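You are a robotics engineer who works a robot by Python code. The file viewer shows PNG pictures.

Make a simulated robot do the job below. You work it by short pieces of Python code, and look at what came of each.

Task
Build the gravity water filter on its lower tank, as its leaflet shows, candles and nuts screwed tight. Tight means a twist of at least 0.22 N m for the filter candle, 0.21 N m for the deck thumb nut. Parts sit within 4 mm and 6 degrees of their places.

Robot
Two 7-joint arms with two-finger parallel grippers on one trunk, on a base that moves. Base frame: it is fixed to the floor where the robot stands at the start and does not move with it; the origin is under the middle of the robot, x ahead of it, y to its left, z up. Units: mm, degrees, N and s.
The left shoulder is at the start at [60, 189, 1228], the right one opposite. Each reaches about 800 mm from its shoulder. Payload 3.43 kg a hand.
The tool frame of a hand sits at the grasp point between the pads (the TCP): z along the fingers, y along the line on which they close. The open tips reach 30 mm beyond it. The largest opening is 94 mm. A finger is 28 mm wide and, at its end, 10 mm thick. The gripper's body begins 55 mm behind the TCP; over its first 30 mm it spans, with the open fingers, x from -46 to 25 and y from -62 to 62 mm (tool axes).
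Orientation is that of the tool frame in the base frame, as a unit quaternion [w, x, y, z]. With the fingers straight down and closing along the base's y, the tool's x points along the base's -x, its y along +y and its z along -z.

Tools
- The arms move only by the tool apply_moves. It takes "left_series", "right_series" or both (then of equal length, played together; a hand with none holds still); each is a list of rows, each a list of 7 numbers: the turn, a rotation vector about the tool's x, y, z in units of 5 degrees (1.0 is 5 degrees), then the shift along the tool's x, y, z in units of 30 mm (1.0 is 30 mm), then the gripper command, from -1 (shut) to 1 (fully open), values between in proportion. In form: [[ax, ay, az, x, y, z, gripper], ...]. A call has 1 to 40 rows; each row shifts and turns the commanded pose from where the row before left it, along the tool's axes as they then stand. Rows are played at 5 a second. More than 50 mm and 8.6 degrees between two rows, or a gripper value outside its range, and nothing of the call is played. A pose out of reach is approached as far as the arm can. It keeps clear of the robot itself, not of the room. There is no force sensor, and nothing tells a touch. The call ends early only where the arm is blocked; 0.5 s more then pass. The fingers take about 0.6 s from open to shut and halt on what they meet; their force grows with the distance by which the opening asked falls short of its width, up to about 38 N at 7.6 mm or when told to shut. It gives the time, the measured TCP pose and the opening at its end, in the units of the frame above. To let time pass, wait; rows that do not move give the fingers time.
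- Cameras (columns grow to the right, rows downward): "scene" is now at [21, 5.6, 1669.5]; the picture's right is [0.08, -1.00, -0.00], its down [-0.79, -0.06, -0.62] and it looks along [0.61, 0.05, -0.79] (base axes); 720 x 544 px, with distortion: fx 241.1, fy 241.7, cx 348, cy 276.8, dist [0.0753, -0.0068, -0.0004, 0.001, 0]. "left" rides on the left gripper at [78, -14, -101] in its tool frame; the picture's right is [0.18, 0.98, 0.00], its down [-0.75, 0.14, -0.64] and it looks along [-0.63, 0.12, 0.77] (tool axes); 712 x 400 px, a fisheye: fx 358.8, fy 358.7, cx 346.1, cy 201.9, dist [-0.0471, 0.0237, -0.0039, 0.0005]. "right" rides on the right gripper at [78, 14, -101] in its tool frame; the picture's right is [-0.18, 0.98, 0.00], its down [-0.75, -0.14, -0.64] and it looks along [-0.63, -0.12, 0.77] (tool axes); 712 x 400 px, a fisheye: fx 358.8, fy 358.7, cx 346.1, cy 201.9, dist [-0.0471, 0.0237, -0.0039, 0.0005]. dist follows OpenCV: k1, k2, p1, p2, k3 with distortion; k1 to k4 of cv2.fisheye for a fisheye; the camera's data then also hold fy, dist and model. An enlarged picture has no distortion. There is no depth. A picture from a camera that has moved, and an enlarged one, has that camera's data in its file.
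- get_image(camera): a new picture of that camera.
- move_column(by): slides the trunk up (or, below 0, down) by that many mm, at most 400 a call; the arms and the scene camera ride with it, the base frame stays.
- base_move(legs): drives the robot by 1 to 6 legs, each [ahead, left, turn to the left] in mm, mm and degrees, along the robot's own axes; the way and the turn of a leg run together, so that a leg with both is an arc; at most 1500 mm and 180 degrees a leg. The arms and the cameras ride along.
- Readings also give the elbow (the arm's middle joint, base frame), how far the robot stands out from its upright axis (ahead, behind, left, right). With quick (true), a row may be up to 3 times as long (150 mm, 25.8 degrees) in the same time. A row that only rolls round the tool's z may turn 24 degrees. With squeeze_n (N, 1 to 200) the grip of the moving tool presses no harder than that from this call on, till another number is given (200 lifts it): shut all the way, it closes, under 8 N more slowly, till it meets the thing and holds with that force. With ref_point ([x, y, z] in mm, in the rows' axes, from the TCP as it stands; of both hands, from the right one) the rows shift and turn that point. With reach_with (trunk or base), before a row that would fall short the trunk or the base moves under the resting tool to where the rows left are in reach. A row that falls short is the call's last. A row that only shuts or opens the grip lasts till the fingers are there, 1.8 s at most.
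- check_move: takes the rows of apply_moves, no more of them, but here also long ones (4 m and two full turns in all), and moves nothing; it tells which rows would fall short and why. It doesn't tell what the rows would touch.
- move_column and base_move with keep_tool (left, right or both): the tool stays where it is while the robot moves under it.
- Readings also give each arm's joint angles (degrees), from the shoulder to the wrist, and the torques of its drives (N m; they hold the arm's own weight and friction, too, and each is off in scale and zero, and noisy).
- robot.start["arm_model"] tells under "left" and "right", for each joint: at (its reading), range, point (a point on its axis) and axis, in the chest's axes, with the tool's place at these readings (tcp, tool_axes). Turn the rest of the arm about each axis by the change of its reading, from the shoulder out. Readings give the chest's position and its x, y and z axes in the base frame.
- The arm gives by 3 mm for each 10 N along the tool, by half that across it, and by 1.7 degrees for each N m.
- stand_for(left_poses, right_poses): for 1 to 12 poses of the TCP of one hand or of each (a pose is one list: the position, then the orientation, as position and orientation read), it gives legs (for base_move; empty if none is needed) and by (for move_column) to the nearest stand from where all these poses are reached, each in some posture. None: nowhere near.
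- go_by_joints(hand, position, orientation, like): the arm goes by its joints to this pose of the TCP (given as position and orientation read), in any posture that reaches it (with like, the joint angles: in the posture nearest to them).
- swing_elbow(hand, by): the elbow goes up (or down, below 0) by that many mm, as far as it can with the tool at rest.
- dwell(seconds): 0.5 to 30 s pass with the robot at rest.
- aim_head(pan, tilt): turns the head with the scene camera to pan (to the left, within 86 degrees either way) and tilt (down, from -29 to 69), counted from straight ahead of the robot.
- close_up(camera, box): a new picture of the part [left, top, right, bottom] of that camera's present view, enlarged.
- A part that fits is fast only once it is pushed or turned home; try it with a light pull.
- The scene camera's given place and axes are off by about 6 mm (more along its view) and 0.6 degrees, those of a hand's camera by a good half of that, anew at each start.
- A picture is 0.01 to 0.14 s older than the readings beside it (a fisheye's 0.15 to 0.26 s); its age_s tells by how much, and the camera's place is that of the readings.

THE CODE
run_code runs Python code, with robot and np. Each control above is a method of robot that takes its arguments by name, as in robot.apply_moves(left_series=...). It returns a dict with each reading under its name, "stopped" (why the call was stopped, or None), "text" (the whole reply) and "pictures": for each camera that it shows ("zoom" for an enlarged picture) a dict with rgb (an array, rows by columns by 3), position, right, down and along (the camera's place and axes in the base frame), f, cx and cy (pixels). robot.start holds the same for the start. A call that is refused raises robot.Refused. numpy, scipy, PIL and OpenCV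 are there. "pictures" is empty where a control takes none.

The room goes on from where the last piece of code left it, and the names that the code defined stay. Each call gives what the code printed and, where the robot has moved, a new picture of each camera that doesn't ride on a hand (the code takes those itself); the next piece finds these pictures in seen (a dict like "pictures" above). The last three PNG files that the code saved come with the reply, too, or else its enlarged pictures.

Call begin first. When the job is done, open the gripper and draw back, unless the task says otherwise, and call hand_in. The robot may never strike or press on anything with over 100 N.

Request:
begin()

```text
The code runs in /workdir/runs/start0.
t: 0.0
left_position: [413.7, 302.4, 1078.0]
left_orientation: [-0.001, 0.0, 1.0, 0.0]
left_gripper_width: 94.0
left_joint angles: [18.0, 20.5, 17.4, 105.3, 0.0, 36.7, -18.0]
left_joint torques: [0.71, -9.81, -8.9, -4.16, 0.0, 0.17, -0.03]
left_elbow: [230.2, 244.2, 1476.8]
right_position: [357.7, -388.6, 1077.5]
right_orientation: [-0.001, 0.0, 1.0, 0.0]
right_gripper_width: 93.9
right_joint angles: [33.9, 19.0, 17.4, 108.7, 0.0, 34.9, -33.9]
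right_joint torques: [-0.2, -14.27, -11.95, -5.32, -0.08, 0.01, 0.01]
right_elbow: [204.8, -284.4, 1483.5]
trunk travel left (down, up): [-800.0, 190.0]
robot x, y, heading: [3.7, 0.5, 0.1]
stands out: [465.0, 230.0, 365.0, 450.0]
chest position: [2.4, -0.5, 1226.8]
chest axes: [[1.0, 0.0, -0.0014], [0.0, 1.0, 0.0002], [0.0014, -0.0002, 1.0]]
head pan, tilt: [4.3, 51.9]
at 0 s; pictures: scene
```

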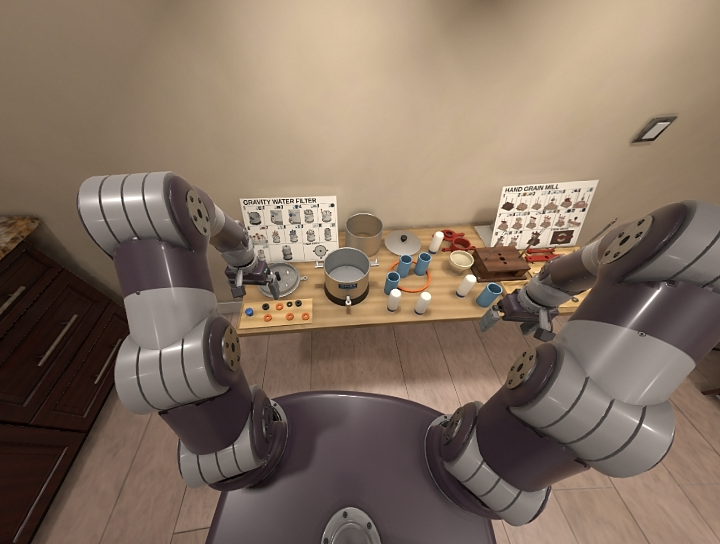

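```python
from PIL import Image
import cv2
print(robot.start.keys())
print(robot.start['arm_model'])
def save(p,name):
    Image.fromarray(p['rgb']).save(name)
r=robot.close_up(camera='scene',box=[232,188,352,278]); z=r['pictures']['zoom']; print(z['rgb'].shape, {k:v for k,v in z.items() if k!='rgb'}); save(z,'a.png')
r=robot.close_up(camera='scene',box=[232,240,392,340]); z2=r['pictures']['zoom']; save(z2,'b.png')
r=robot.close_up(camera='scene',box=[330,200,510,330]); z3=r['pictures']['zoom']; save(z3,'c.png')
```

```text
dict_keys(['stopped', 'text', 't', 'left_position', 'left_orientation', 'left_gripper_width', 'left_joint angles', 'left_joint torques', 'left_elbow', 'right_position', 'right_orientation', 'right_gripper_width', 'right_joint angles', 'right_joint torques', 'right_elbow', 'trunk travel left (down, up)', 'robot x, y, heading', 'stands out', 'chest position', 'chest axes', 'head pan, tilt', 'pictures', 'arm_model'])
{'left': {'at': [17.99, 20.54, 17.45, 105.28, 0.01, 36.72, -18.0], 'range': [[-129.0, 129.0], [-18.0, 155.0], [-26.0, 95.0], [2.0, 147.0], [-164.0, 164.0], [-115.0, 55.0], [-172.0, 172.0]], 'point': [[58.4, 189.1, -99.6], [58.3, 189.1, 0.4], [111.1, 206.4, 149.2], [229.8, 245.0, 253.1], [305.6, 269.6, 204.6], [410.4, 303.5, 57.3], [410.5, 303.5, -12.7]], 'axis': [[-0.0014, 0.0002, 1.0], [-0.3088, 0.9511, -0.0007], [-0.3088, 0.9511, -0.0007], [-0.3088, 0.9511, -0.0007], [-0.57, -0.1845, 0.8007], [-0.3089, 0.9511, -0.0007], [-0.0017, 0.0002, 1.0]], 'slides': [False, False, False, False, False, False, False], 'tcp': [410.8, 303.4, -147.7], 'tool_axes': [[-1.0, 0.0001, -0.0017], [0.0001, 1.0, -0.0002], [0.0017, -0.0002, -1.0]]}, 'right': {'at': [33.92, 18.95, 17.42, 108.71, 0.02, 34.91, -33.93], 'range': [[-129.0, 129.0], [-18.0, 155.0], [-26.0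, 95.0], [2.0, 147.0], [-164.0, 164.0], [-115.0, 55.0], [-172.0, 172.0]], 'point': [[58.4, -188.6, -99.5], [58.3, -188.5, 0.5], [100.9, -217.3, 150.8], [202.0, -285.3, 258.2], [266.8, -328.9, 207.2], [354.4, -387.7, 56.5], [354.5, -387.7, -13.5]], 'axis': [[0.0014, -0.0002, -1.0], [0.558, 0.8299, 0.0006], [0.558, 0.8299, 0.0006], [0.558, 0.8299, 0.0006], [0.4762, -0.3196, -0.8192], [0.5582, 0.8297, 0.0008], [0.0018, -0.0003, -1.0]], 'slides': [False, False, False, False, False, False, False], 'tcp': [354.7, -387.7, -148.5], 'tool_axes': [[-1.0, 0.0, -0.0018], [0.0, 1.0, -0.0003], [0.0018, -0.0003, -1.0]]}}
(546, 720, 3) {'position': array([  21. ,    5.6, 1669.5]), 'right': array([ 7.540e-02, -9.972e-01, -3.000e-04]), 'down': array([-0.7851, -0.0592, -0.6165]), 'along': array([ 0.6148,  0.0468, -0.7873]), 'f': 1467.6, 'cx': 695.5, 'cy': 536.2, 'age_s': 0.019}
at 0 s; pictures: a.png, b.png, c.png
```

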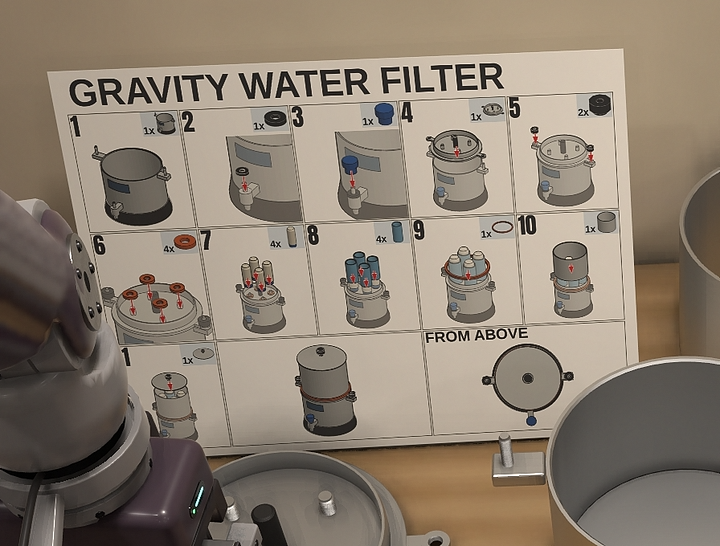

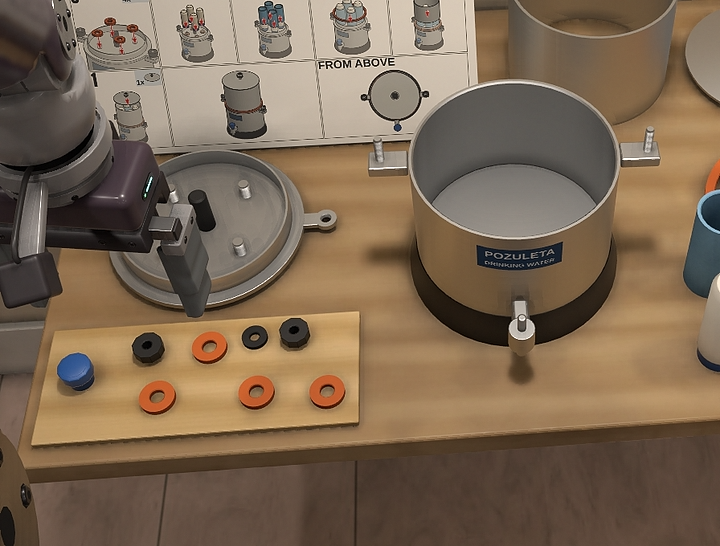

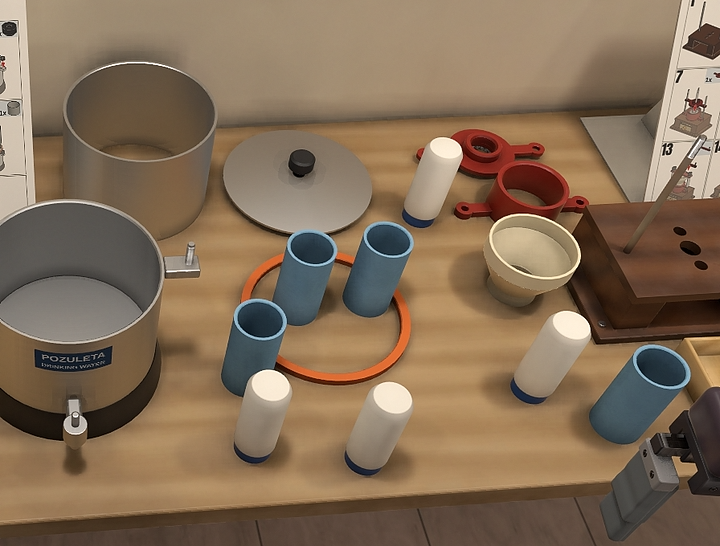

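```python
S0={}
for n,b in dict(a=[240,202,292,241],b=[286,200,338,239],c=[244,222,296,261]).items():
    r=robot.close_up(camera='scene',box=b); S0[n]=r['pictures']['zoom']; save(S0[n],n+'.png')
print(r['text'])
```

```text
14.09 times; it has an f, cx and cy of its own
at 0 s; pictures: a.png, b.png, c.png
```

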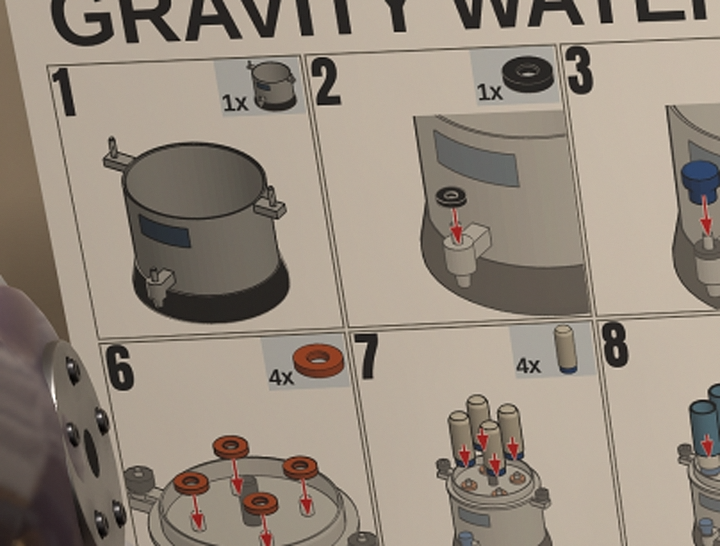

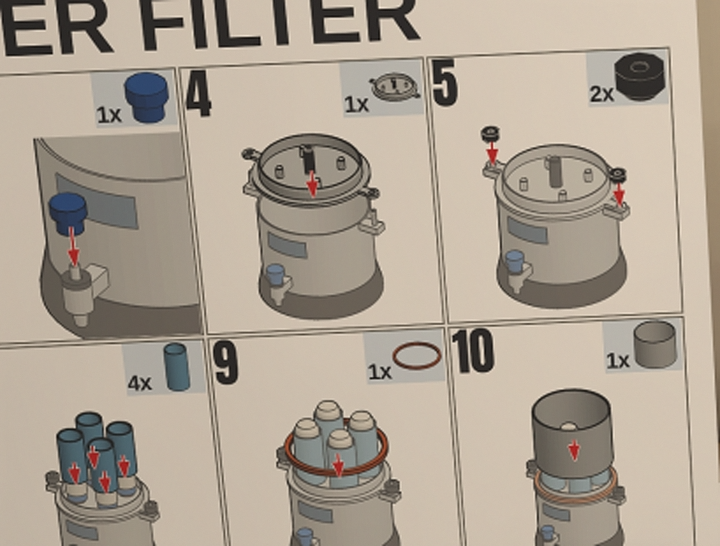

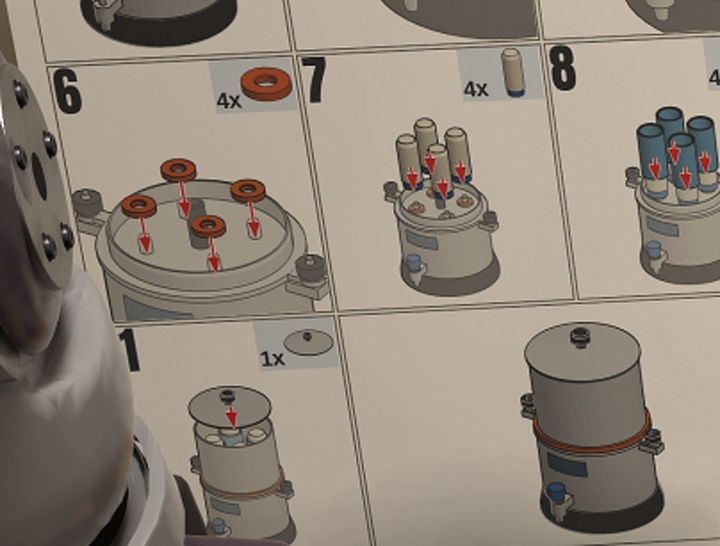

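```python
rl=robot.get_image(camera='left'); rr=robot.get_image(camera='right')
print(rl.keys()); print(rl['text'])
print({k:v for k,v in rl['pictures']['left'].items() if k!='rgb'})
print({k:v for k,v in robot.start['pictures']['scene'].items() if k!='rgb'})
save(rl['pictures']['left'],'a.png'); save(rr['pictures']['right'],'b.png')
print([m for m in dir(robot) if not m.startswith('_')])
```

```text
dict_keys(['stopped', 'text', 'taken', 'pictures'])
taken
{'position': array([ 335.4,  289.5, 1179.3]), 'right': array([-1.834e-01,  9.830e-01, -4.000e-04]), 'down': array([0.7549, 0.141 , 0.6405]), 'along': array([ 0.6297,  0.1172, -0.768 ]), 'f': 358.8, 'cx': 346.1, 'cy': 201.9, 'fy': 358.7, 'dist': array([-0.0471,  0.0237, -0.0039,  0.0005]), 'model': 'fisheye', 'age_s': 0.19}
{'position': array([  21. ,    5.6, 1669.5]), 'right': array([ 7.540e-02, -9.972e-01, -3.000e-04]), 'down': array([-0.7851, -0.0592, -0.6165]), 'along': array([ 0.6148,  0.0468, -0.7873]), 'f': 241.1, 'cx': 348.0, 'cy': 276.8, 'fy': 241.7, 'dist': array([ 0.0753, -0.0068, -0.0004,  0.001 ,  0.    ]), 'model': 'radial', 'age_s': 0.019}
['Refused', 'start']
at 0 s; pictures: a.png, b.png
```

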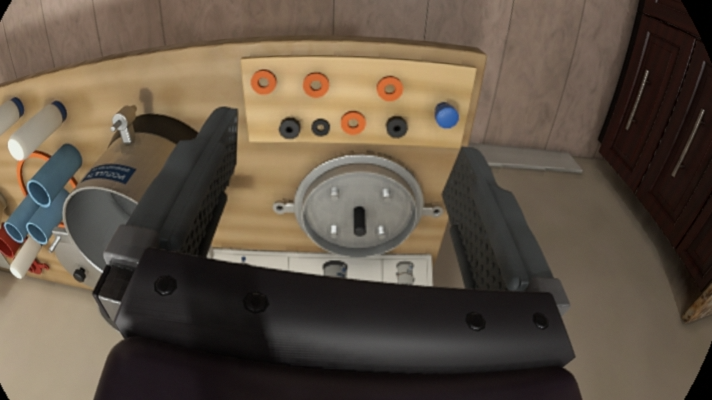

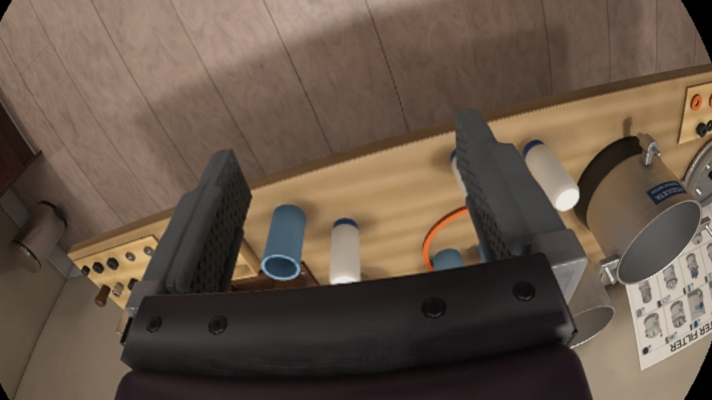

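```python
from scipy.spatial.transform import Rotation as Rot
from scipy.optimize import least_squares
def camR(p): return np.array([p['right'],p['down'],p['along']]).T
def camK(p): return np.array([[p['f'],0,p['cx']],[0,p.get('fy',p['f']),p['cy']],[0,0,1.]])
def rays(p,uv):
    uv=np.asarray(uv,float).reshape(-1,1,2)
    m=p.get('model')
    if m=='fisheye': n=cv2.fisheye.undistortPoints(uv,camK(p),np.asarray(p['dist'],float)).reshape(-1,2)
    elif m=='radial': n=cv2.undistortPointsIter(uv,camK(p),np.asarray(p['dist'],float),None,None,(3,100,1e-9)).reshape(-1,2)
    else: n=(uv.reshape(-1,2)-[p['cx'],p['cy']])/p['f']
    d=np.c_[n,np.ones(len(n))]@camR(p).T
    return d/np.linalg.norm(d,axis=1,keepdims=True)
def ray(p,u,v): return rays(p,[[u,v]])[0]
def proj(p,P):
    P=np.asarray(P,float).reshape(-1,3)
    c=(P-p['position'])@camR(p)
    m=p.get('model')
    if m=='fisheye':
        r=np.hypot(c[:,0],c[:,1]); th=np.arctan2(r,c[:,2]); k=p['dist']
        td=th*(1+k[0]*th**2+k[1]*th**4+k[2]*th**6+k[3]*th**8)
        s=td/np.maximum(r,1e-9)
        return np.c_[p['cx']+p['f']*c[:,0]*s,p['cy']+p['fy']*c[:,1]*s]
    if m=='radial':
        return cv2.projectPoints(c,np.zeros(3),np.zeros(3),camK(p),np.asarray(p['dist'],float))[0].reshape(-1,2)
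    return np.c_[p['cx']+p['f']*c[:,0]/c[:,2],p['cy']+p['f']*c[:,1]/c[:,2]]
def onz(p,u,v,z):
    d=ray(p,u,v); return p['position']+d*(z-p['position'][2])/d[2]
def tri(obs):
    A=np.zeros((3,3)); b=np.zeros(3); L=[]
    for p,u,v in obs:
        d=ray(p,u,v); M=np.eye(3)-np.outer(d,d); A+=M; b+=M@p['position']; L.append((M,p['position']))
    X=np.linalg.solve(A,b)
    return X,[round(float(np.linalg.norm(M@(X-o))),2) for M,o in L]
np.set_printoptions(precision=2,suppress=True,linewidth=150)
pl=rl['pictures']['left']; pr=rr['pictures']['right']
for n,a,b in [('o1',(327,391),(264,81)),('o2',(256,391),(316,84)),('o3',(157,396),(390,88)),('o4',(209,346),(353,122)),('bw',(255,336),(320,127)),('n1',(294,329),(290,128)),('n2',(147,345),(397,127)),('ear',(327,218),(280,208))]:
    print(n,tri([(z2,*a),(pl,*b)]))
print(tri([(z3,*(661,367)),(pr,282,267)]))
print(tri([(z2,*(522,318)),(pr,653,151)]),tri([(z2,*(522,318)),(pl,117,125)]))
```

```text
o1 (array([497.67, 219.54, 778.23]), [0.46, 0.46])
o2 (array([489.97, 282.44, 784.19]), [0.14, 0.14])
o3 (array([475.48, 367.58, 790.96]), [0.73, 0.73])
o4 (array([528.02, 333.57, 793.15]), [0.38, 0.38])
bw (array([545.65, 295.64, 786.51]), [0.53, 0.53])
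n1 (array([551.47, 259.07, 791.9 ]), [1.64, 1.64])
n2 (array([514.58, 382.91, 811.73]), [0.1, 0.1])
ear (array([695.33, 255.87, 778.22]), [0.94, 0.94])
(array([ 628.87, -527.07,  873.33]), [0.34, 0.34])
(array([547.75,  44.51, 841.86]), [1.66, 1.66]) (array([544.74,  44.25, 844.57]), [2.73, 2.73])
at 0 s; pictures: none, as the robot has not moved
```

```python
ST=dict(robot.start)
GR={'left':1.0,'right':1.0}
def upd(r):
    for k,v in r.items():
        if k not in('pictures',): ST[k]=v
    if r.get('stopped'): print('STOPPED:',r['stopped'])
    return r
def q2R(q): return Rot.from_quat([q[1],q[2],q[3],q[0]]).as_matrix()
def R2q(R):
    x,y,z,w=Rot.from_matrix(R).as_quat(); return [float(w),float(x),float(y),float(z)]
def pose(h): return np.array(ST[h+'_position'],float),q2R(ST[h+'_orientation'])
R0=np.diag([-1.,1,-1])
def Rz(a): return Rot.from_euler('z',a,degrees=True).as_matrix()
def Ry(a): return Rot.from_euler('y',a,degrees=True).as_matrix()
def Rx(a): return Rot.from_euler('x',a,degrees=True).as_matrix()
def down(yaw=0,pitch=0): return Rz(yaw)@Ry(pitch)@R0
def yawof(R): return float(np.degrees(np.arctan2(-R[0,1],R[1,1])))
def w2g(w): return float(np.clip(w/47.-1,-1,1))
def mkrows(p,R,P,Q,g,step=35,astep=7.5,nmin=1):
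    p=np.array(p,float);P=np.array(P,float)
    rv=Rot.from_matrix(R.T@Q).as_rotvec()
    n=int(max(nmin,np.ceil(np.linalg.norm(P-p)/step),np.ceil(np.degrees(np.linalg.norm(rv))/astep)))
    rows=[];Rc=R.copy();dR=Rot.from_rotvec(rv/n).as_matrix()
    for i in range(n):
        s=Rc.T@((P-p)/n)
        rows.append([*(np.degrees(rv/n)/5).tolist(),*(s/30).tolist(),g]); Rc=Rc@dR
    return rows
def play(h,rows,**kw):
    r=None
    for i in range(0,len(rows),40):
        r=upd(robot.apply_moves(**{h+'_series':rows[i:i+40]},**kw))
        if r.get('stopped'): break
    return r
def rep(h):
    p,R=pose(h)
    tilt=np.degrees(np.arccos(np.clip(-R[2,2],-1,1)))
    print(h,'t',ST['t'],'p',p,'yaw %.1f tilt %.1f'%(yawof(R),tilt),'w',ST[h+'_gripper_width'],'J',ST[h+'_joint angles'],'T',ST[h+'_joint torques'])
def goto(h,P,Q=None,g=None,step=35,astep=7.5,quiet=False,**kw):
    p,R=pose(h)
    if Q is None: Q=R
    if g is not None: GR[h]=g
    r=play(h,mkrows(p,R,P,Q,GR[h],step,astep),**kw)
    if not quiet: rep(h)
    return r
def pic(c):
    p=robot.get_image(camera=c)['pictures'][c]
    if c!='scene': p['tp'],p['tR']=pose(c); p['cam']=c
    return p
def zoom(c,box):
    p=robot.close_up(camera=c,box=[float(b) for b in box])['pictures']['zoom']
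    if c!='scene': p['tp'],p['tR']=pose(c); p['cam']=c
    return p
r=goto('left',[540,300,960],down(0))
print(r['text'])
p1=pic('left'); save(p1,'a.png')
z=zoom('left',[200,20,520,260]); save(z,'b.png'); print(z['rgb'].shape,{k:v for k,v in z.items() if k!='rgb'})
```

```text
left t 1.6 p [538.4 299.9 959.6] yaw -0.0 tilt 0.2 w 94.0 J [13.1, 54.4, 13.0, 72.3, 0.0, 40.4, -13.0] T [0.32, -14.8, -10.12, -4.13, 0.01, 0.05, 0.01]
t: 1.6
left_position: [538.4, 299.9, 959.6]
left_orientation: [-0.002, 0.0, 1.0, 0.0]
left_gripper_width: 94.0
left_joint angles: [13.1, 54.4, 13.0, 72.3, 0.0, 40.4, -13.0]
left_joint torques: [0.32, -14.8, -10.12, -4.13, 0.01, 0.05, 0.01]
left_elbow: [340.0, 254.6, 1347.3]
right_position: [356.9, -388.0, 1078.5]
right_orientation: [-0.001, 0.0, 1.0, 0.0]
right_gripper_width: 93.9
right_joint angles: [34.0, 18.8, 17.4, 108.8, 0.0, 34.9, -34.1]
right_joint torques: [-0.71, -13.63, -11.91, -5.46, -0.14, 0.11, 0.06]
right_elbow: [203.4, -287.9, 1488.7]
left joints allow a turn about the tool's z of: [160.0, -180.0]
trunk travel left (down, up): [-800.0, 190.0]
robot x, y, heading: [3.7, 0.5, 0.1]
stands out: [589.0, 230.0, 361.0, 451.0]
chest position: [2.4, -0.6, 1226.8]
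chest axes: [[1.0, 0.0, -0.0014], [0.0, 1.0, 0.0003], [0.0014, -0.0003, 1.0]]
head pan, tilt: [4.3, 51.9]
(712, 712, 3) {'position': array([ 459.7,  286.3, 1061.4]), 'right': array([-0.18,  0.98,  0.  ]), 'down': array([0.75, 0.14, 0.64]), 'along': array([ 0.63,  0.12, -0.77]), 'f': 655.6, 'cx': 319.1, 'cy': 502.4, 'age_s': 0.18, 'tp': array([538.4, 299.9, 959.6]), 'tR': array([[-1.,  0., -0.],
       [ 0.,  1.,  0.],
       [ 0.,  0., -1.]]), 'cam': 'left'}
at 2 s; pictures: scene, a.png, b.png
```

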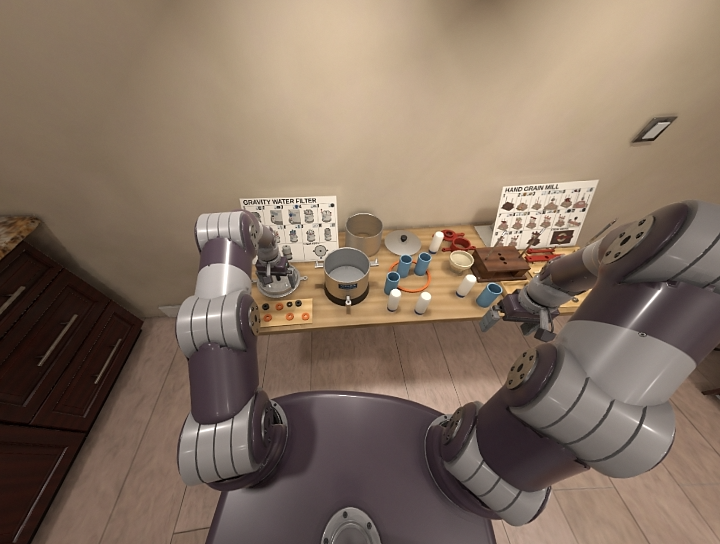

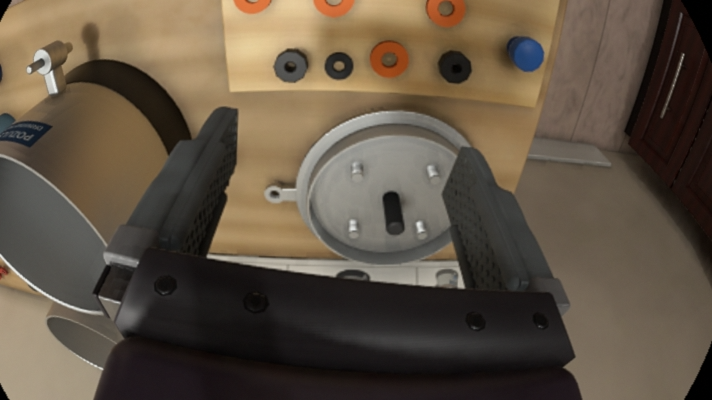

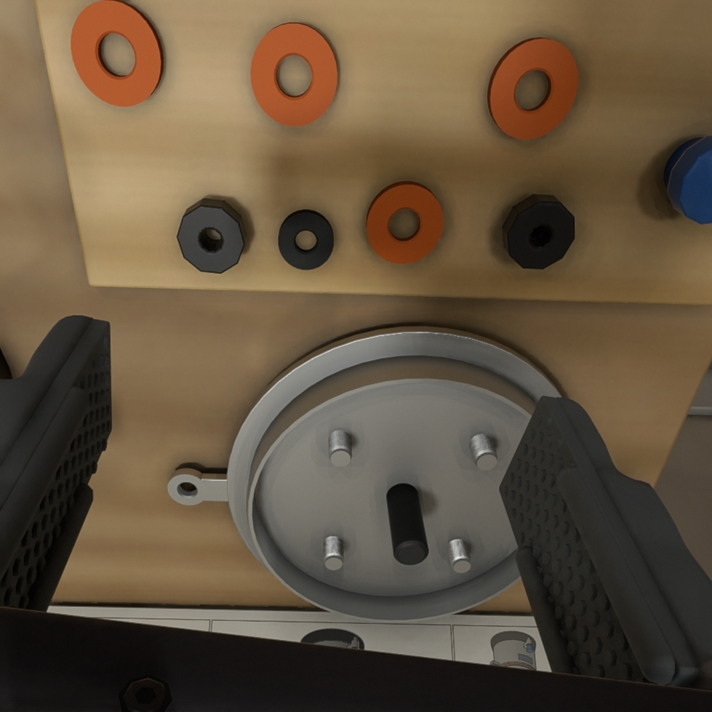

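```python
def camnow(h):
    p,R=pose(h); s=-1 if h=='left' else 1
    base=pl if h=='left' else pr
    Rc=CAMR0[h]
    Rw=R@Rc
    return dict(position=p+R@np.array([78,14*s,-101.]),right=Rw[:,0],down=Rw[:,1],along=Rw[:,2],f=358.8,fy=358.7,cx=346.1,cy=201.9,dist=base['dist'],model='fisheye')
CAMR0={'left':q2R(robot.start['left_orientation']).T@camR(pl),'right':q2R(robot.start['right_orientation']).T@camR(pr)}
def look(h,P,half=60):
    u,v=proj(camnow(h),P)[0]
    u=np.clip(u,half,712-half); v=np.clip(v,half,400-half)
    return zoom(h,[u-half,v-half,u+half,v+half])
CAL={'left':[],'right':[]}
T=np.array([510,300,780.])
for yaw,pit,zz,back in [(0,0,950,60),(30,0,930,55),(60,0,960,60),(90,0,940,55),(45,15,960,-20),(0,20,950,-10),(-30,10,960,20),(-60,0,940,55),(-90,0,960,60),(-45,-10,950,90),(0,-12,960,100),(0,0,900,50)]:
    P=T+Rz(yaw)@np.array([-back,0,0]); P[2]=zz
    r=goto('left',P,down(yaw,pit))
    if r['stopped']: break
    upd(robot.dwell(seconds=0.5))
    print('   ',pose('left')[0]-P)
    CAL['left'].append(look('left',T,150))
def sheet(ims,name,cols=4,sz=356):
    rows=(len(ims)+cols-1)//cols
    S=np.zeros((rows*sz,cols*sz,3),np.uint8)
    for i,im in enumerate(ims):
        im=im['rgb'] if isinstance(im,dict) else im
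        s=sz/max(im.shape[:2]); t=cv2.resize(im,None,fx=s,fy=s,interpolation=cv2.INTER_AREA)[:sz,:sz]
        S[(i//cols)*sz:(i//cols)*sz+t.shape[0],(i%cols)*sz:(i%cols)*sz+t.shape[1]]=t
    Image.fromarray(S).save(name)
sheet(CAL['left'],'a.png')
```

```text
left t 3.2 p [451.6 300.9 949.6] yaw 0.0 tilt 0.3 w 94.0 J [16.1, 40.6, 23.1, 92.1, 0.1, 23.8, -16.2] T [0.71, -12.65, -9.05, -2.92, 0.01, 0.14, -0.07]
    [ 1.7  0.8 -0.4]
left t 5.1 p [462.4 272.7 932.3] yaw 30.0 tilt 0.0 w 94.0 J [11.8, 43.7, 23.5, 89.6, 0.0, 23.1, 18.1] T [0.81, -13.16, -9.13, -3.12, 0.04, 0.15, -0.08]
    [0.03 0.6  2.4 ]
left t 7.0 p [479.2 246.8 958.4] yaw 60.2 tilt 0.2 w 94.0 J [8.1, 41.9, 21.4, 88.5, 0.1, 28.3, 51.9] T [0.48, -13.29, -9.28, -3.09, 0.11, 0.09, -0.06]
    [-1.1  -1.74 -1.4 ]
left t 8.8 p [511.  246.5 940.3] yaw 90.5 tilt 0.3 w 94.0 J [7.3, 49.0, 19.2, 80.3, -0.2, 31.3, 83.4] T [0.06, -13.82, -10.19, -3.67, -0.01, 0.12, -0.05]
    [1.1 1.4 0.4]
left t 11.2 p [520.1 306.  957.3] yaw 50.5 tilt 13.5 w 94.0 J [17.4, 63.1, 5.2, 67.8, 8.4, 55.8, 27.7] T [0.05, -15.17, -9.83, -3.99, 0.06, 0.33, 0.01]
    [-3.64 -8.14 -3.  ]
left t 11.9 p [520.5 306.  957.1] yaw 50.5 tilt 13.6 w 94.0 J [17.3, 63.1, 5.2, 67.8, 8.4, 55.8, 27.8] T [0.55, -15.46, -10.3, -4.2, 0.11, 0.35, 0.01]
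    [0.5 6.  7.1]
left t 15.1 p [493.3 309.4 961. ] yaw -29.9 tilt 9.9 w 94.0 J [12.6, 56.1, 6.3, 82.0, -9.7, 43.3, -35.1] T [0.25, -14.29, -9.97, -3.3, -0.11, 0.34, 0.0]
    [ 1.02 -0.6   0.8 ]
left t 17.1 p [482.6 347.7 940.6] yaw -60.3 tilt 0.4 w 94.0 J [20.7, 54.0, 9.7, 86.9, 0.0, 28.9, -80.9] T [0.26, -14.41, -9.56, -3.17, -0.05, 0.1, 0.06]
    [ 0.   -0.03  0.6 ]
left t 18.8 p [510.9 361.5 958.3] yaw -90.4 tilt 0.2 w 94.0 J [21.0, 56.8, 6.4, 79.7, -0.1, 37.1, -111.4] T [0.52, -14.21, -10.03, -4.16, 0.02, 0.18, -0.01]
    [ 1.3  1.4 -1.8]
left t 21.1 p [444.  363.5 951.8] yaw -45.1 tilt 10.1 w 94.0 J [29.1, 45.7, 15.5, 95.7, 26.4, 22.1, -98.6] T [0.16, -13.04, -9.34, -3.05, 0.06, 0.24, 0.05]
    [-1.96  0.16  1.3 ]
left t 23.4 p [412.  297.3 960.4] yaw 0.3 tilt 11.8 w 94.0 J [19.8, 28.2, 33.6, 104.8, 62.3, 4.8, -81.3] T [1.28, -10.56, -8.51, -2.11, 0.03, 0.14, 0.08]
    [ 1.5 -1.5  0.5]
left t 25.1 p [460.3 300.4 897.7] yaw -0.0 tilt 0.4 w 94.0 J [15.4, 67.6, -11.3, 106.0, -0.9, 17.6, -14.6] T [0.94, -14.22, -7.97, -2.14, 0.08, 0.13, -0.01]
    [ 0.   0.3 -2. ]
at 26 s; pictures: scene, a.png
```

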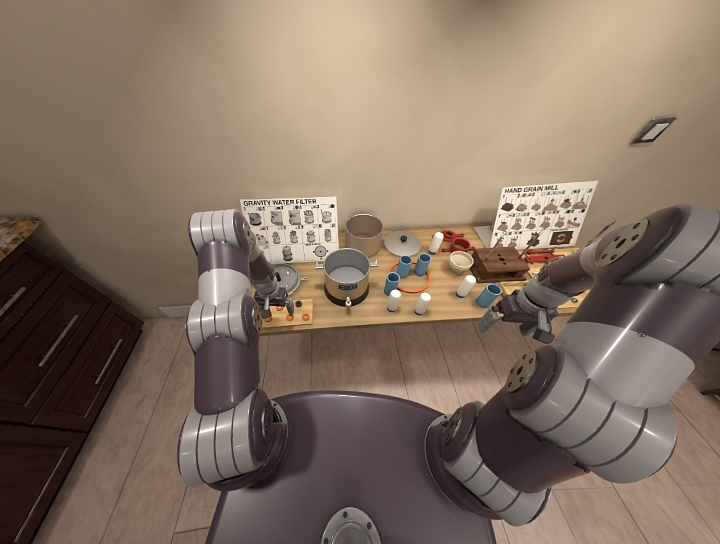

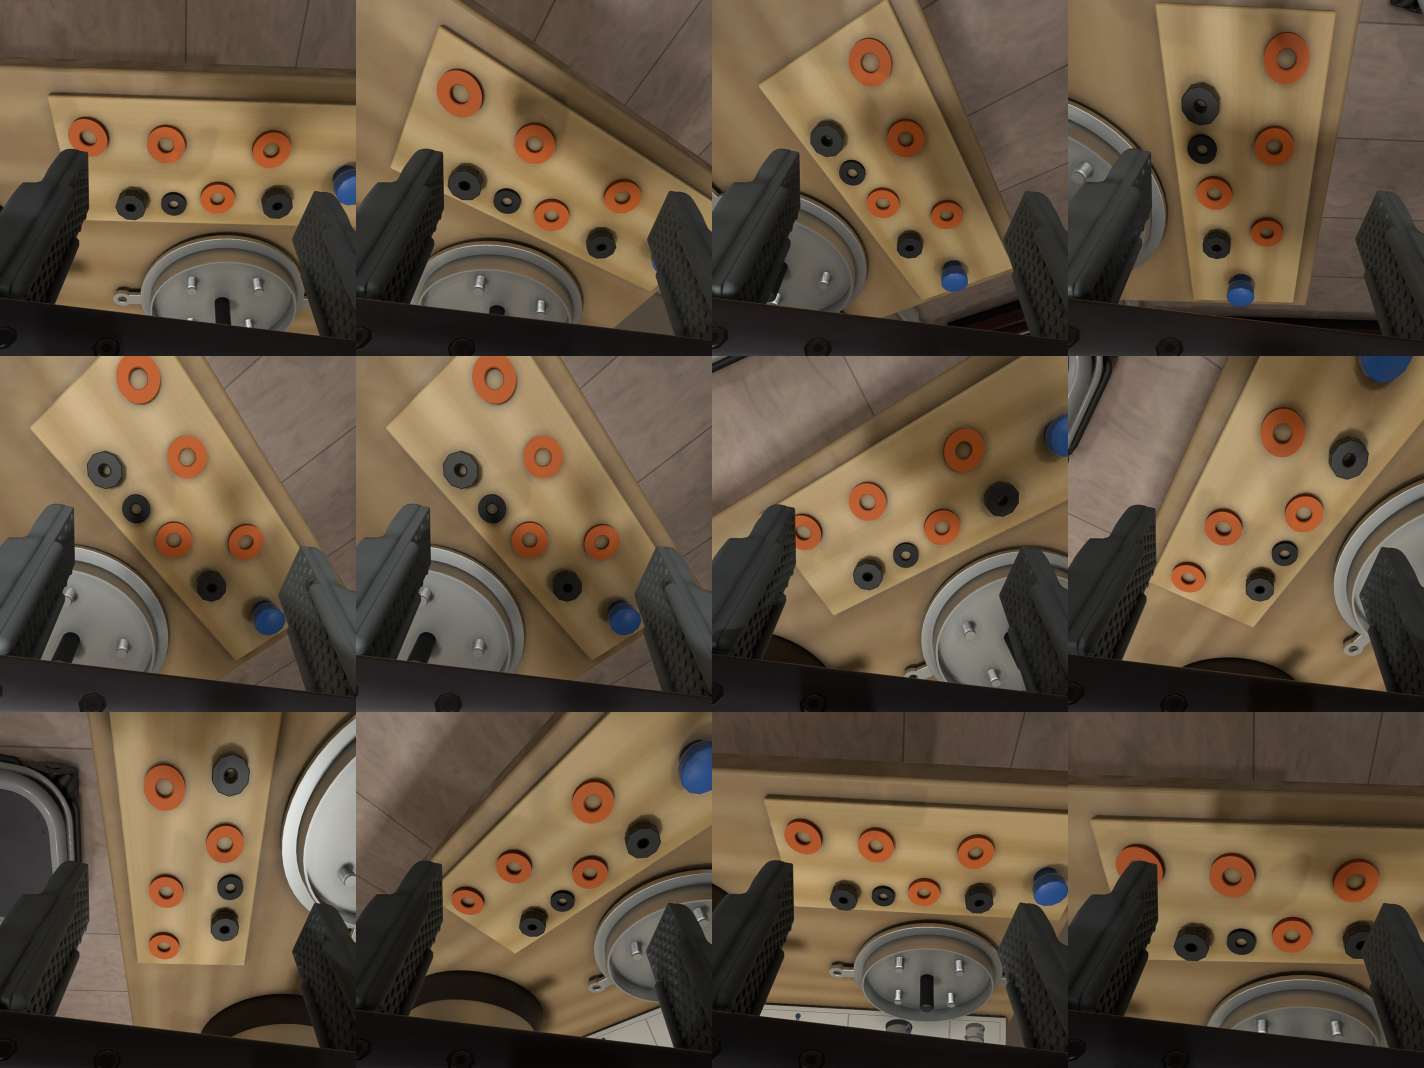

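```python
def orange_mask(rgb):
    f=cv2.GaussianBlur(rgb.astype(np.float32),(0,0),0.8)
    r,g,b=f[...,0],f[...,1],f[...,2]
    return (g/(r+1e-3)<0.635)&(r>45)&(b/(r+1e-3)<0.45)
def blobs(mask,amin=300):
    cs,_=cv2.findContours(mask.astype(np.uint8),cv2.RETR_EXTERNAL,cv2.CHAIN_APPROX_NONE)
    out=[]
    for c in cs:
        if cv2.contourArea(c)<amin or len(c)<20: continue
        e=cv2.fitEllipse(c); c=c[:,0].astype(float)
        a=np.radians(e[2]); d=(c-e[0])@np.array([[np.cos(a),-np.sin(a)],[np.sin(a),np.cos(a)]])
        rr_=np.hypot(d[:,0]/(e[1][0]/2),d[:,1]/(e[1][1]/2))
        edge=c.min()<2 or c[:,0].max()>mask.shape[1]-3 or c[:,1].max()>mask.shape[0]-3
        out.append(dict(c=c,e=e,dev=float(np.std(rr_)),edge=edge))
    return out
W0=np.array([[497,220],[490,282],[480,370],[535,335]],float)
OBS=[]
vis=[]
for i,p in enumerate(CAL['left']):
    v=p['rgb'].copy()
    for b in blobs(orange_mask(p['rgb'])):
        ok=b['dev']<0.02 and not b['edge']
        cv2.polylines(v,[b['c'].astype(np.int32)],True,(0,255,0) if ok else (0,0,255),2)
        if ok:
            X=onz(p,*b['e'][0],782); k=np.argmin(np.linalg.norm(W0-X[:2],axis=1))
            if np.linalg.norm(W0[k]-X[:2])<20: OBS.append((i,k,b['c']))
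    vis.append(v)
print(len(OBS)); sheet(vis,'a.png')
def corr(p,m,dp=None):
    # apply mount correction m (3 transl in tool frame, 3 rot deg in tool frame)
    q=dict(p); R=p['tR']
    Rw=R@Rot.from_rotvec(np.radians(m[3:6])).as_matrix()@R.T
    C=Rw@camR(p); q['position']=p['position']+R@m[:3]
    if dp is not None:
        q['position']=q['position']+dp[:3]
        if len(dp)>3: C=Rot.from_rotvec(np.radians(dp[3:6])).as_matrix()@C
    q['right'],q['down'],q['along']=C.T
    return q
def cen_on(p,c,z):
    d=rays(p,c); X=p['position']+d*((z-p['position'][2])/d[:,2])[:,None]
    M=cv2.moments((X[:,:2]-X[0,:2]).astype(np.float32)); 
    return np.array([M['m10'],M['m01']])/M['m00']+X[0,:2], np.sqrt(M['m00']/np.pi)
def res(x):
    m=x[:6]; W=x[6:14].reshape(4,2); z=x[14]
    out=[]
    for i,k,c in OBS:
        out+=list(cen_on(corr(CAL['left'][i],m),c[::2],z)[0]-W[k])
    return np.r_[out,m[:3]/3*0.5,m[3:]/0.35*0.5]
s=least_squares(res,np.r_[np.zeros(6),W0.ravel(),782],diff_step=None,x_scale=1,jac='3-point',method='trf') if False else None
def lsq(f,x0,eps=0.02,it=8):
    x=np.array(x0,float)
    for _ in range(it):
        r=f(x); J=np.array([(f(x+eps*e)-r)/eps for e in np.eye(len(x))]).T
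        dx=np.linalg.lstsq(J,-r,rcond=None)[0]; x+=dx
        if np.abs(dx).max()<2e-3: break
    return x,f(x),J
x,rs,J=lsq(res,np.r_[np.zeros(6),W0.ravel(),782])
print(x); print('rms',np.std(rs[:-6])); print(np.sqrt(np.diag(np.linalg.inv(J.T@J)))*np.std(rs[:-6]))
for (i,k,c),e in zip(OBS,rs[:-6].reshape(-1,2)): print(i,k,e,round(cen_on(corr(CAL['left'][i],x[:6]),c,x[14])[1],2))
```

```text
38
[  2.43   1.48   6.21   0.46  -0.42   0.11 498.44 218.44 493.3  281.88 481.48 369.   536.2  335.18 771.95]
rms 0.6765417364195461
[1.88 1.42 2.49 0.24 0.24 0.39 0.66 0.8  0.32 0.32 0.55 0.64 0.38 0.39 0.98]
0 3 [ 0.43 -0.18] 16.51
0 2 [ 0.06 -0.17] 16.33
0 1 [ 0.39 -0.1 ] 16.25
1 3 [1.28 1.07] 16.71
1 2 [0.9  1.03] 16.65
1 1 [0.8  0.85] 16.33
1 0 [0.98 0.77] 16.19
2 2 [-1.64  0.05] 16.67
2 3 [-1.58  0.01] 16.54
2 1 [-1.82 -0.19] 16.4
2 0 [-1.78 -0.11] 15.86
3 3 [ 1.07 -0.57] 16.62
3 1 [ 1.01 -0.75] 16.42
3 0 [ 1.07 -0.78] 15.84
4 2 [-0.06  0.06] 16.14
4 3 [-0.22  0.32] 16.07
4 1 [-0.27  0.37] 15.53
5 2 [0.14 0.06] 16.16
5 3 [-0.09  0.27] 16.08
5 1 [-0.09  0.36] 15.53
6 3 [-0.4  -0.78] 16.02
6 1 [-0.05 -0.93] 15.86
6 2 [-0.25 -0.97] 16.07
7 0 [-0.67  0.23] 16.59
7 1 [-0.81  0.38] 16.24
7 3 [-1.06  0.19] 16.14
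7 2 [-0.56  0.31] 15.81
8 0 [ 0.39 -0.1 ] 16.55
8 1 [0.27 0.26] 16.29
8 3 [0.1  0.45] 16.0
8 2 [0.35 0.34] 15.82
9 2 [0.87 0.18] 16.3
10 3 [ 0.27 -0.77] 16.92
10 2 [-0.28 -0.5 ] 16.71
10 1 [-0.05 -0.77] 16.69
11 3 [0.2 0. ] 16.58
11 2 [ 0.47 -0.38] 16.4
11 1 [0.61 0.52] 16.21
at 26 s; pictures: a.png
```

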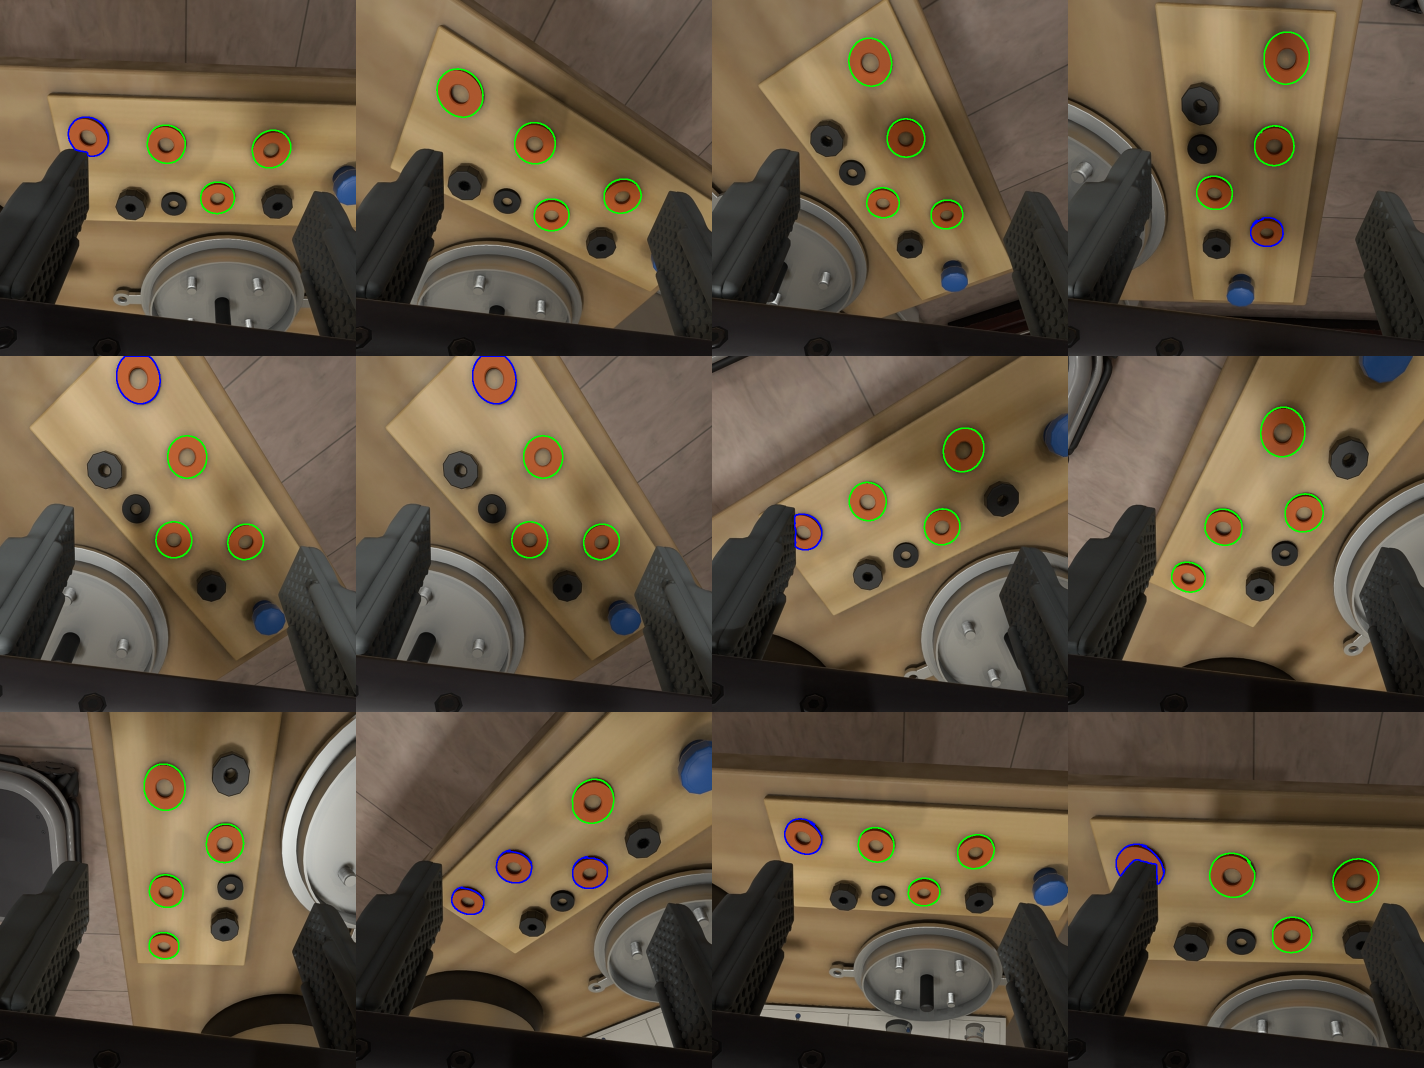

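```python
def grip(h,g,n=1,**kw):
    GR[h]=g
    r=upd(robot.apply_moves(**{h+'_series':[[0,0,0,0,0,0,g]]*n},**kw)); return r
goto('left',[600,250,930],down(0))
FG=[]
for w in [94,50,20,0]:
    grip('left',w2g(w)); upd(robot.dwell(seconds=0.5)); rep('left')
    z=zoom('left',[190,60,510,320]); z['w']=ST['left_gripper_width']; FG.append(z)
save(FG[0],'a.png'); save(FG[1],'b.png'); save(FG[3],'c.png')
```

```text
left t 27.2 p [601.  248.7 932.1] yaw -0.1 tilt 0.4 w 94.0 J [6.6, 82.7, -18.4, 67.0, 0.2, 48.8, -6.8] T [0.9, -16.86, -10.66, -4.3, 0.07, 0.12, -0.1]
left t 28.0 p [601.  248.9 932. ] yaw -0.2 tilt 0.3 w 94.0 J [6.6, 82.6, -18.4, 67.1, 0.3, 48.6, -6.8] T [0.66, -16.77, -10.77, -4.39, 0.05, 0.2, 0.0]
left t 29.3 p [601.3 248.9 932. ] yaw -0.0 tilt 0.2 w 50.1 J [6.6, 82.4, -18.3, 67.4, 0.2, 48.2, -6.8] T [0.47, -17.23, -10.75, -4.58, 0.02, 0.11, -0.05]
left t 30.3 p [601.5 248.5 932.1] yaw -0.0 tilt 0.2 w 20.5 J [6.5, 82.5, -18.3, 67.2, 0.2, 48.4, -6.7] T [0.93, -16.94, -10.79, -4.02, 0.08, 0.15, 0.01]
left t 31.4 p [600.1 250.9 932.1] yaw -0.0 tilt 0.1 w 0.1 J [6.6, 82.6, -18.3, 67.0, 0.1, 48.6, -6.7] T [0.32, -16.92, -10.49, -4.49, 0.02, 0.13, -0.02]
at 31 s; pictures: scene, a.png, b.png, c.png
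```

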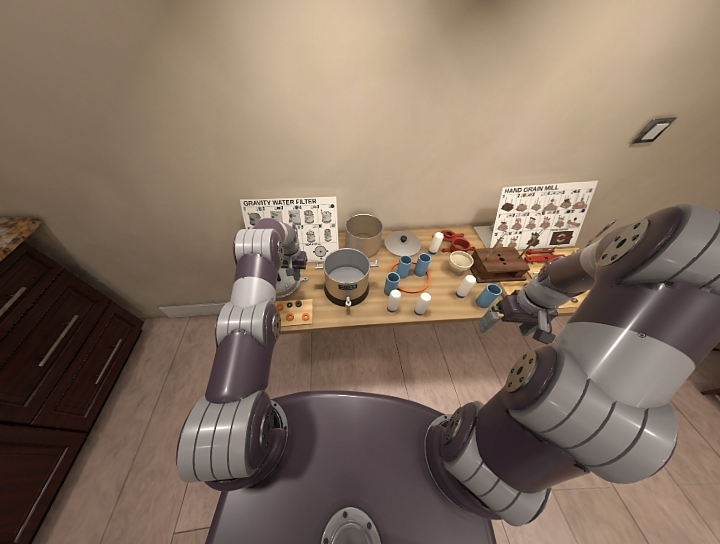

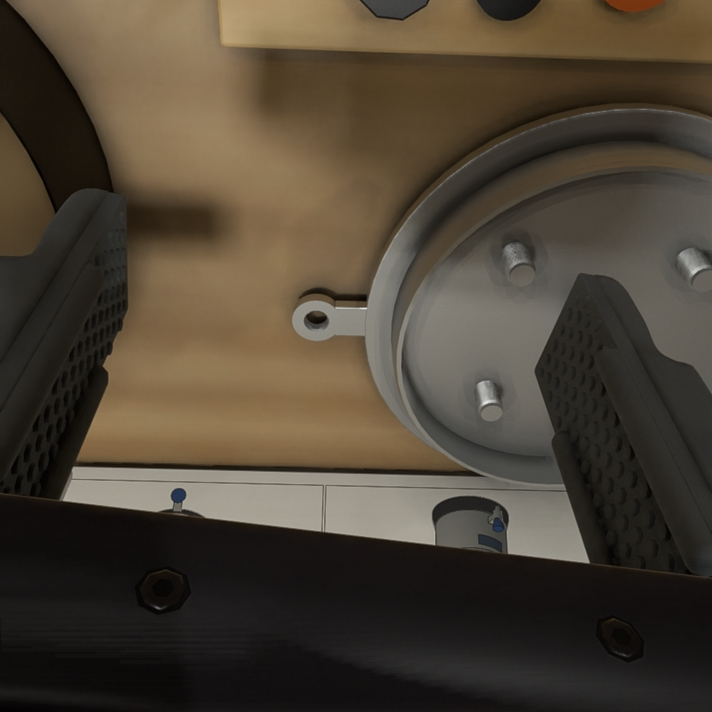

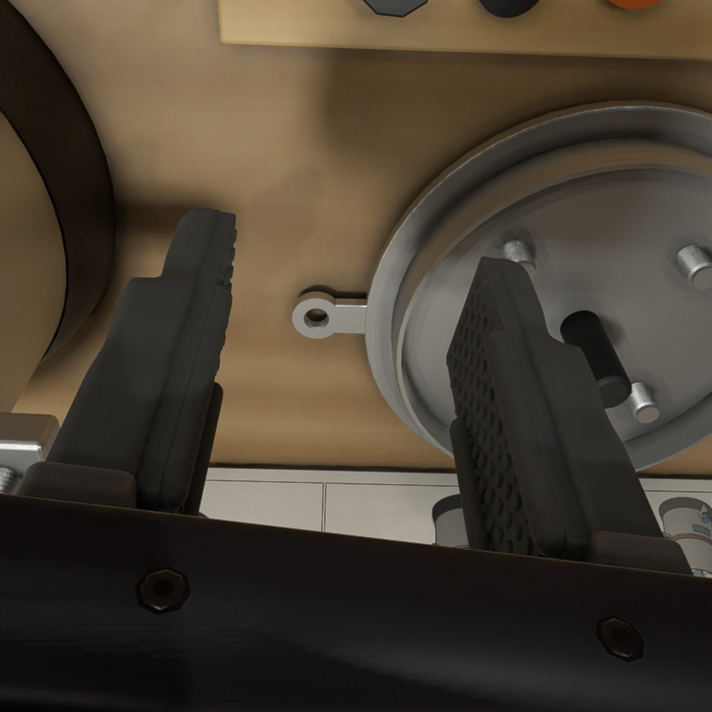

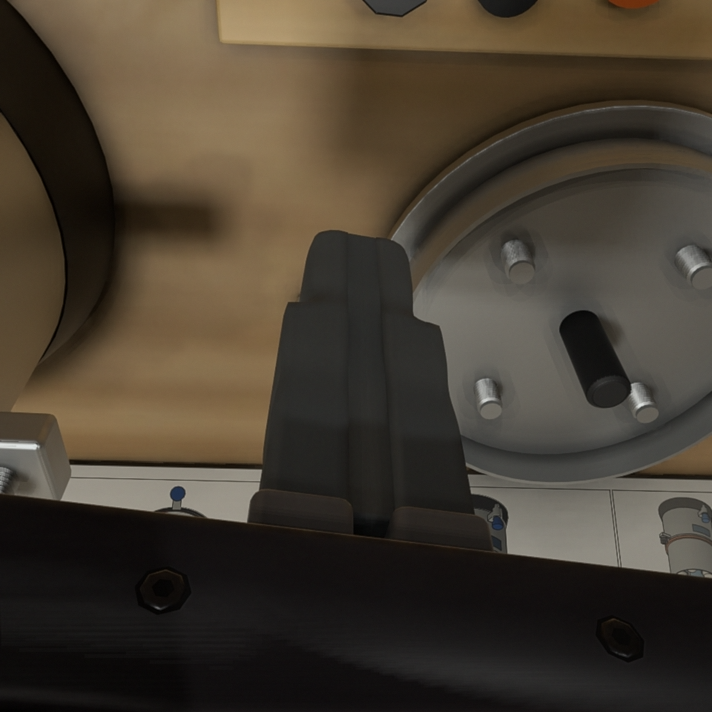

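```python
def toolcam(p,h=None):
    # the picture's camera in the tool frame, nominal mount
    h=h or p['cam']; q=dict(p); s=-1 if h=='left' else 1
    q['position']=np.array([78,14*s,-101.]); C=CAMR0[h]; q['right'],q['down'],q['along']=C.T
    return q
print(CAMR0['left'].T.round(4).tolist()); 
A=np.array([p['tR'].T@camR(p) for p in CAL['left']]); print(A.mean(0).T.round(4).tolist(), A.std(0).max())
B=np.array([p['tR'].T@(p['position']-p['tp']) for p in CAL['left']]); print(B.mean(0),B.std(0))
def ony(q,u,v,y):
    d=ray(q,u,v); return q['position']+d*(y-q['position'][1])/d[1]
def pair(q,a,b,w):
    # two points with the same x,z, w apart in y
    da,db=ray(q,*a),ray(q,*b)
    t=np.linalg.lstsq(np.c_[-da,db],np.array([0,w,0.]),rcond=None)[0]
    return q['position']+t[0]*da,q['position']+t[1]*db
q=toolcam(FG[0])
print(pair(q,(126,195),(581,274),94)); print(pair(q,(128,310),(535,371),94)); print(pair(q,(235,213),(483,257),50))
print(pair(q,(126,195),(235,213),22),pair(q,(483,257),(581,274),22))
def crop(p,u,v,r=40,s=6,gain=1.0):
    im=p['rgb'] if isinstance(p,dict) else p
    M=np.array([[s,0,-(u-r)*s],[0,s,-(v-r)*s]],float)
    o=cv2.warpAffine(im,M,(2*r*s,2*r*s),flags=cv2.INTER_CUBIC)
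    o=np.clip(o*float(gain),0,255).astype(np.uint8)
    for k in range(-r,r+1,10):
        c=(k+r)*s
        cv2.line(o,(c,0),(c,8),(255,255,0),1); cv2.line(o,(0,c),(8,c),(255,255,0),1)
        if k%20==0:
            cv2.putText(o,str(u+k),(c+2,20),0,0.4,(255,255,0),1); cv2.putText(o,str(v+k),(10,c+4),0,0.4,(255,255,0),1)
    return o
sheet([crop(FG[0],120,200,gain=2),crop(FG[0],580,280,gain=2),crop(FG[0],120,310,gain=2),crop(FG[0],540,370,gain=2),crop(FG[1],230,220,gain=2),crop(FG[1],490,260,gain=2)],'a.png',3,480)
```

```text
[[0.1834, 0.983, 0.0008], [-0.7536, 0.141, -0.642], [-0.6312, 0.1172, 0.7667]]
[[0.1835, 0.983, -0.0001], [-0.7532, 0.1406, -0.6426], [-0.6316, 0.118, 0.7662]] 0.001322848987120609
[  78.28  -13.85 -101.02] [0.93 0.81 0.73]
(array([ 13.48, -45.53,  25.47]), array([13.18, 48.47, 25.32]))
(array([-13.76, -45.59,  25.5 ]), array([-13.69,  48.41,  25.56]))
(array([ 15.2 , -24.11,  22.31]), array([14.89, 25.89, 22.15]))
(array([ 10.93, -46.78,  30.47]), array([ 11.02, -24.78,  30.52])) (array([11.85, 27.81, 28.07]), array([11.79, 49.81, 28.04]))
at 31 s; pictures: a.png
```

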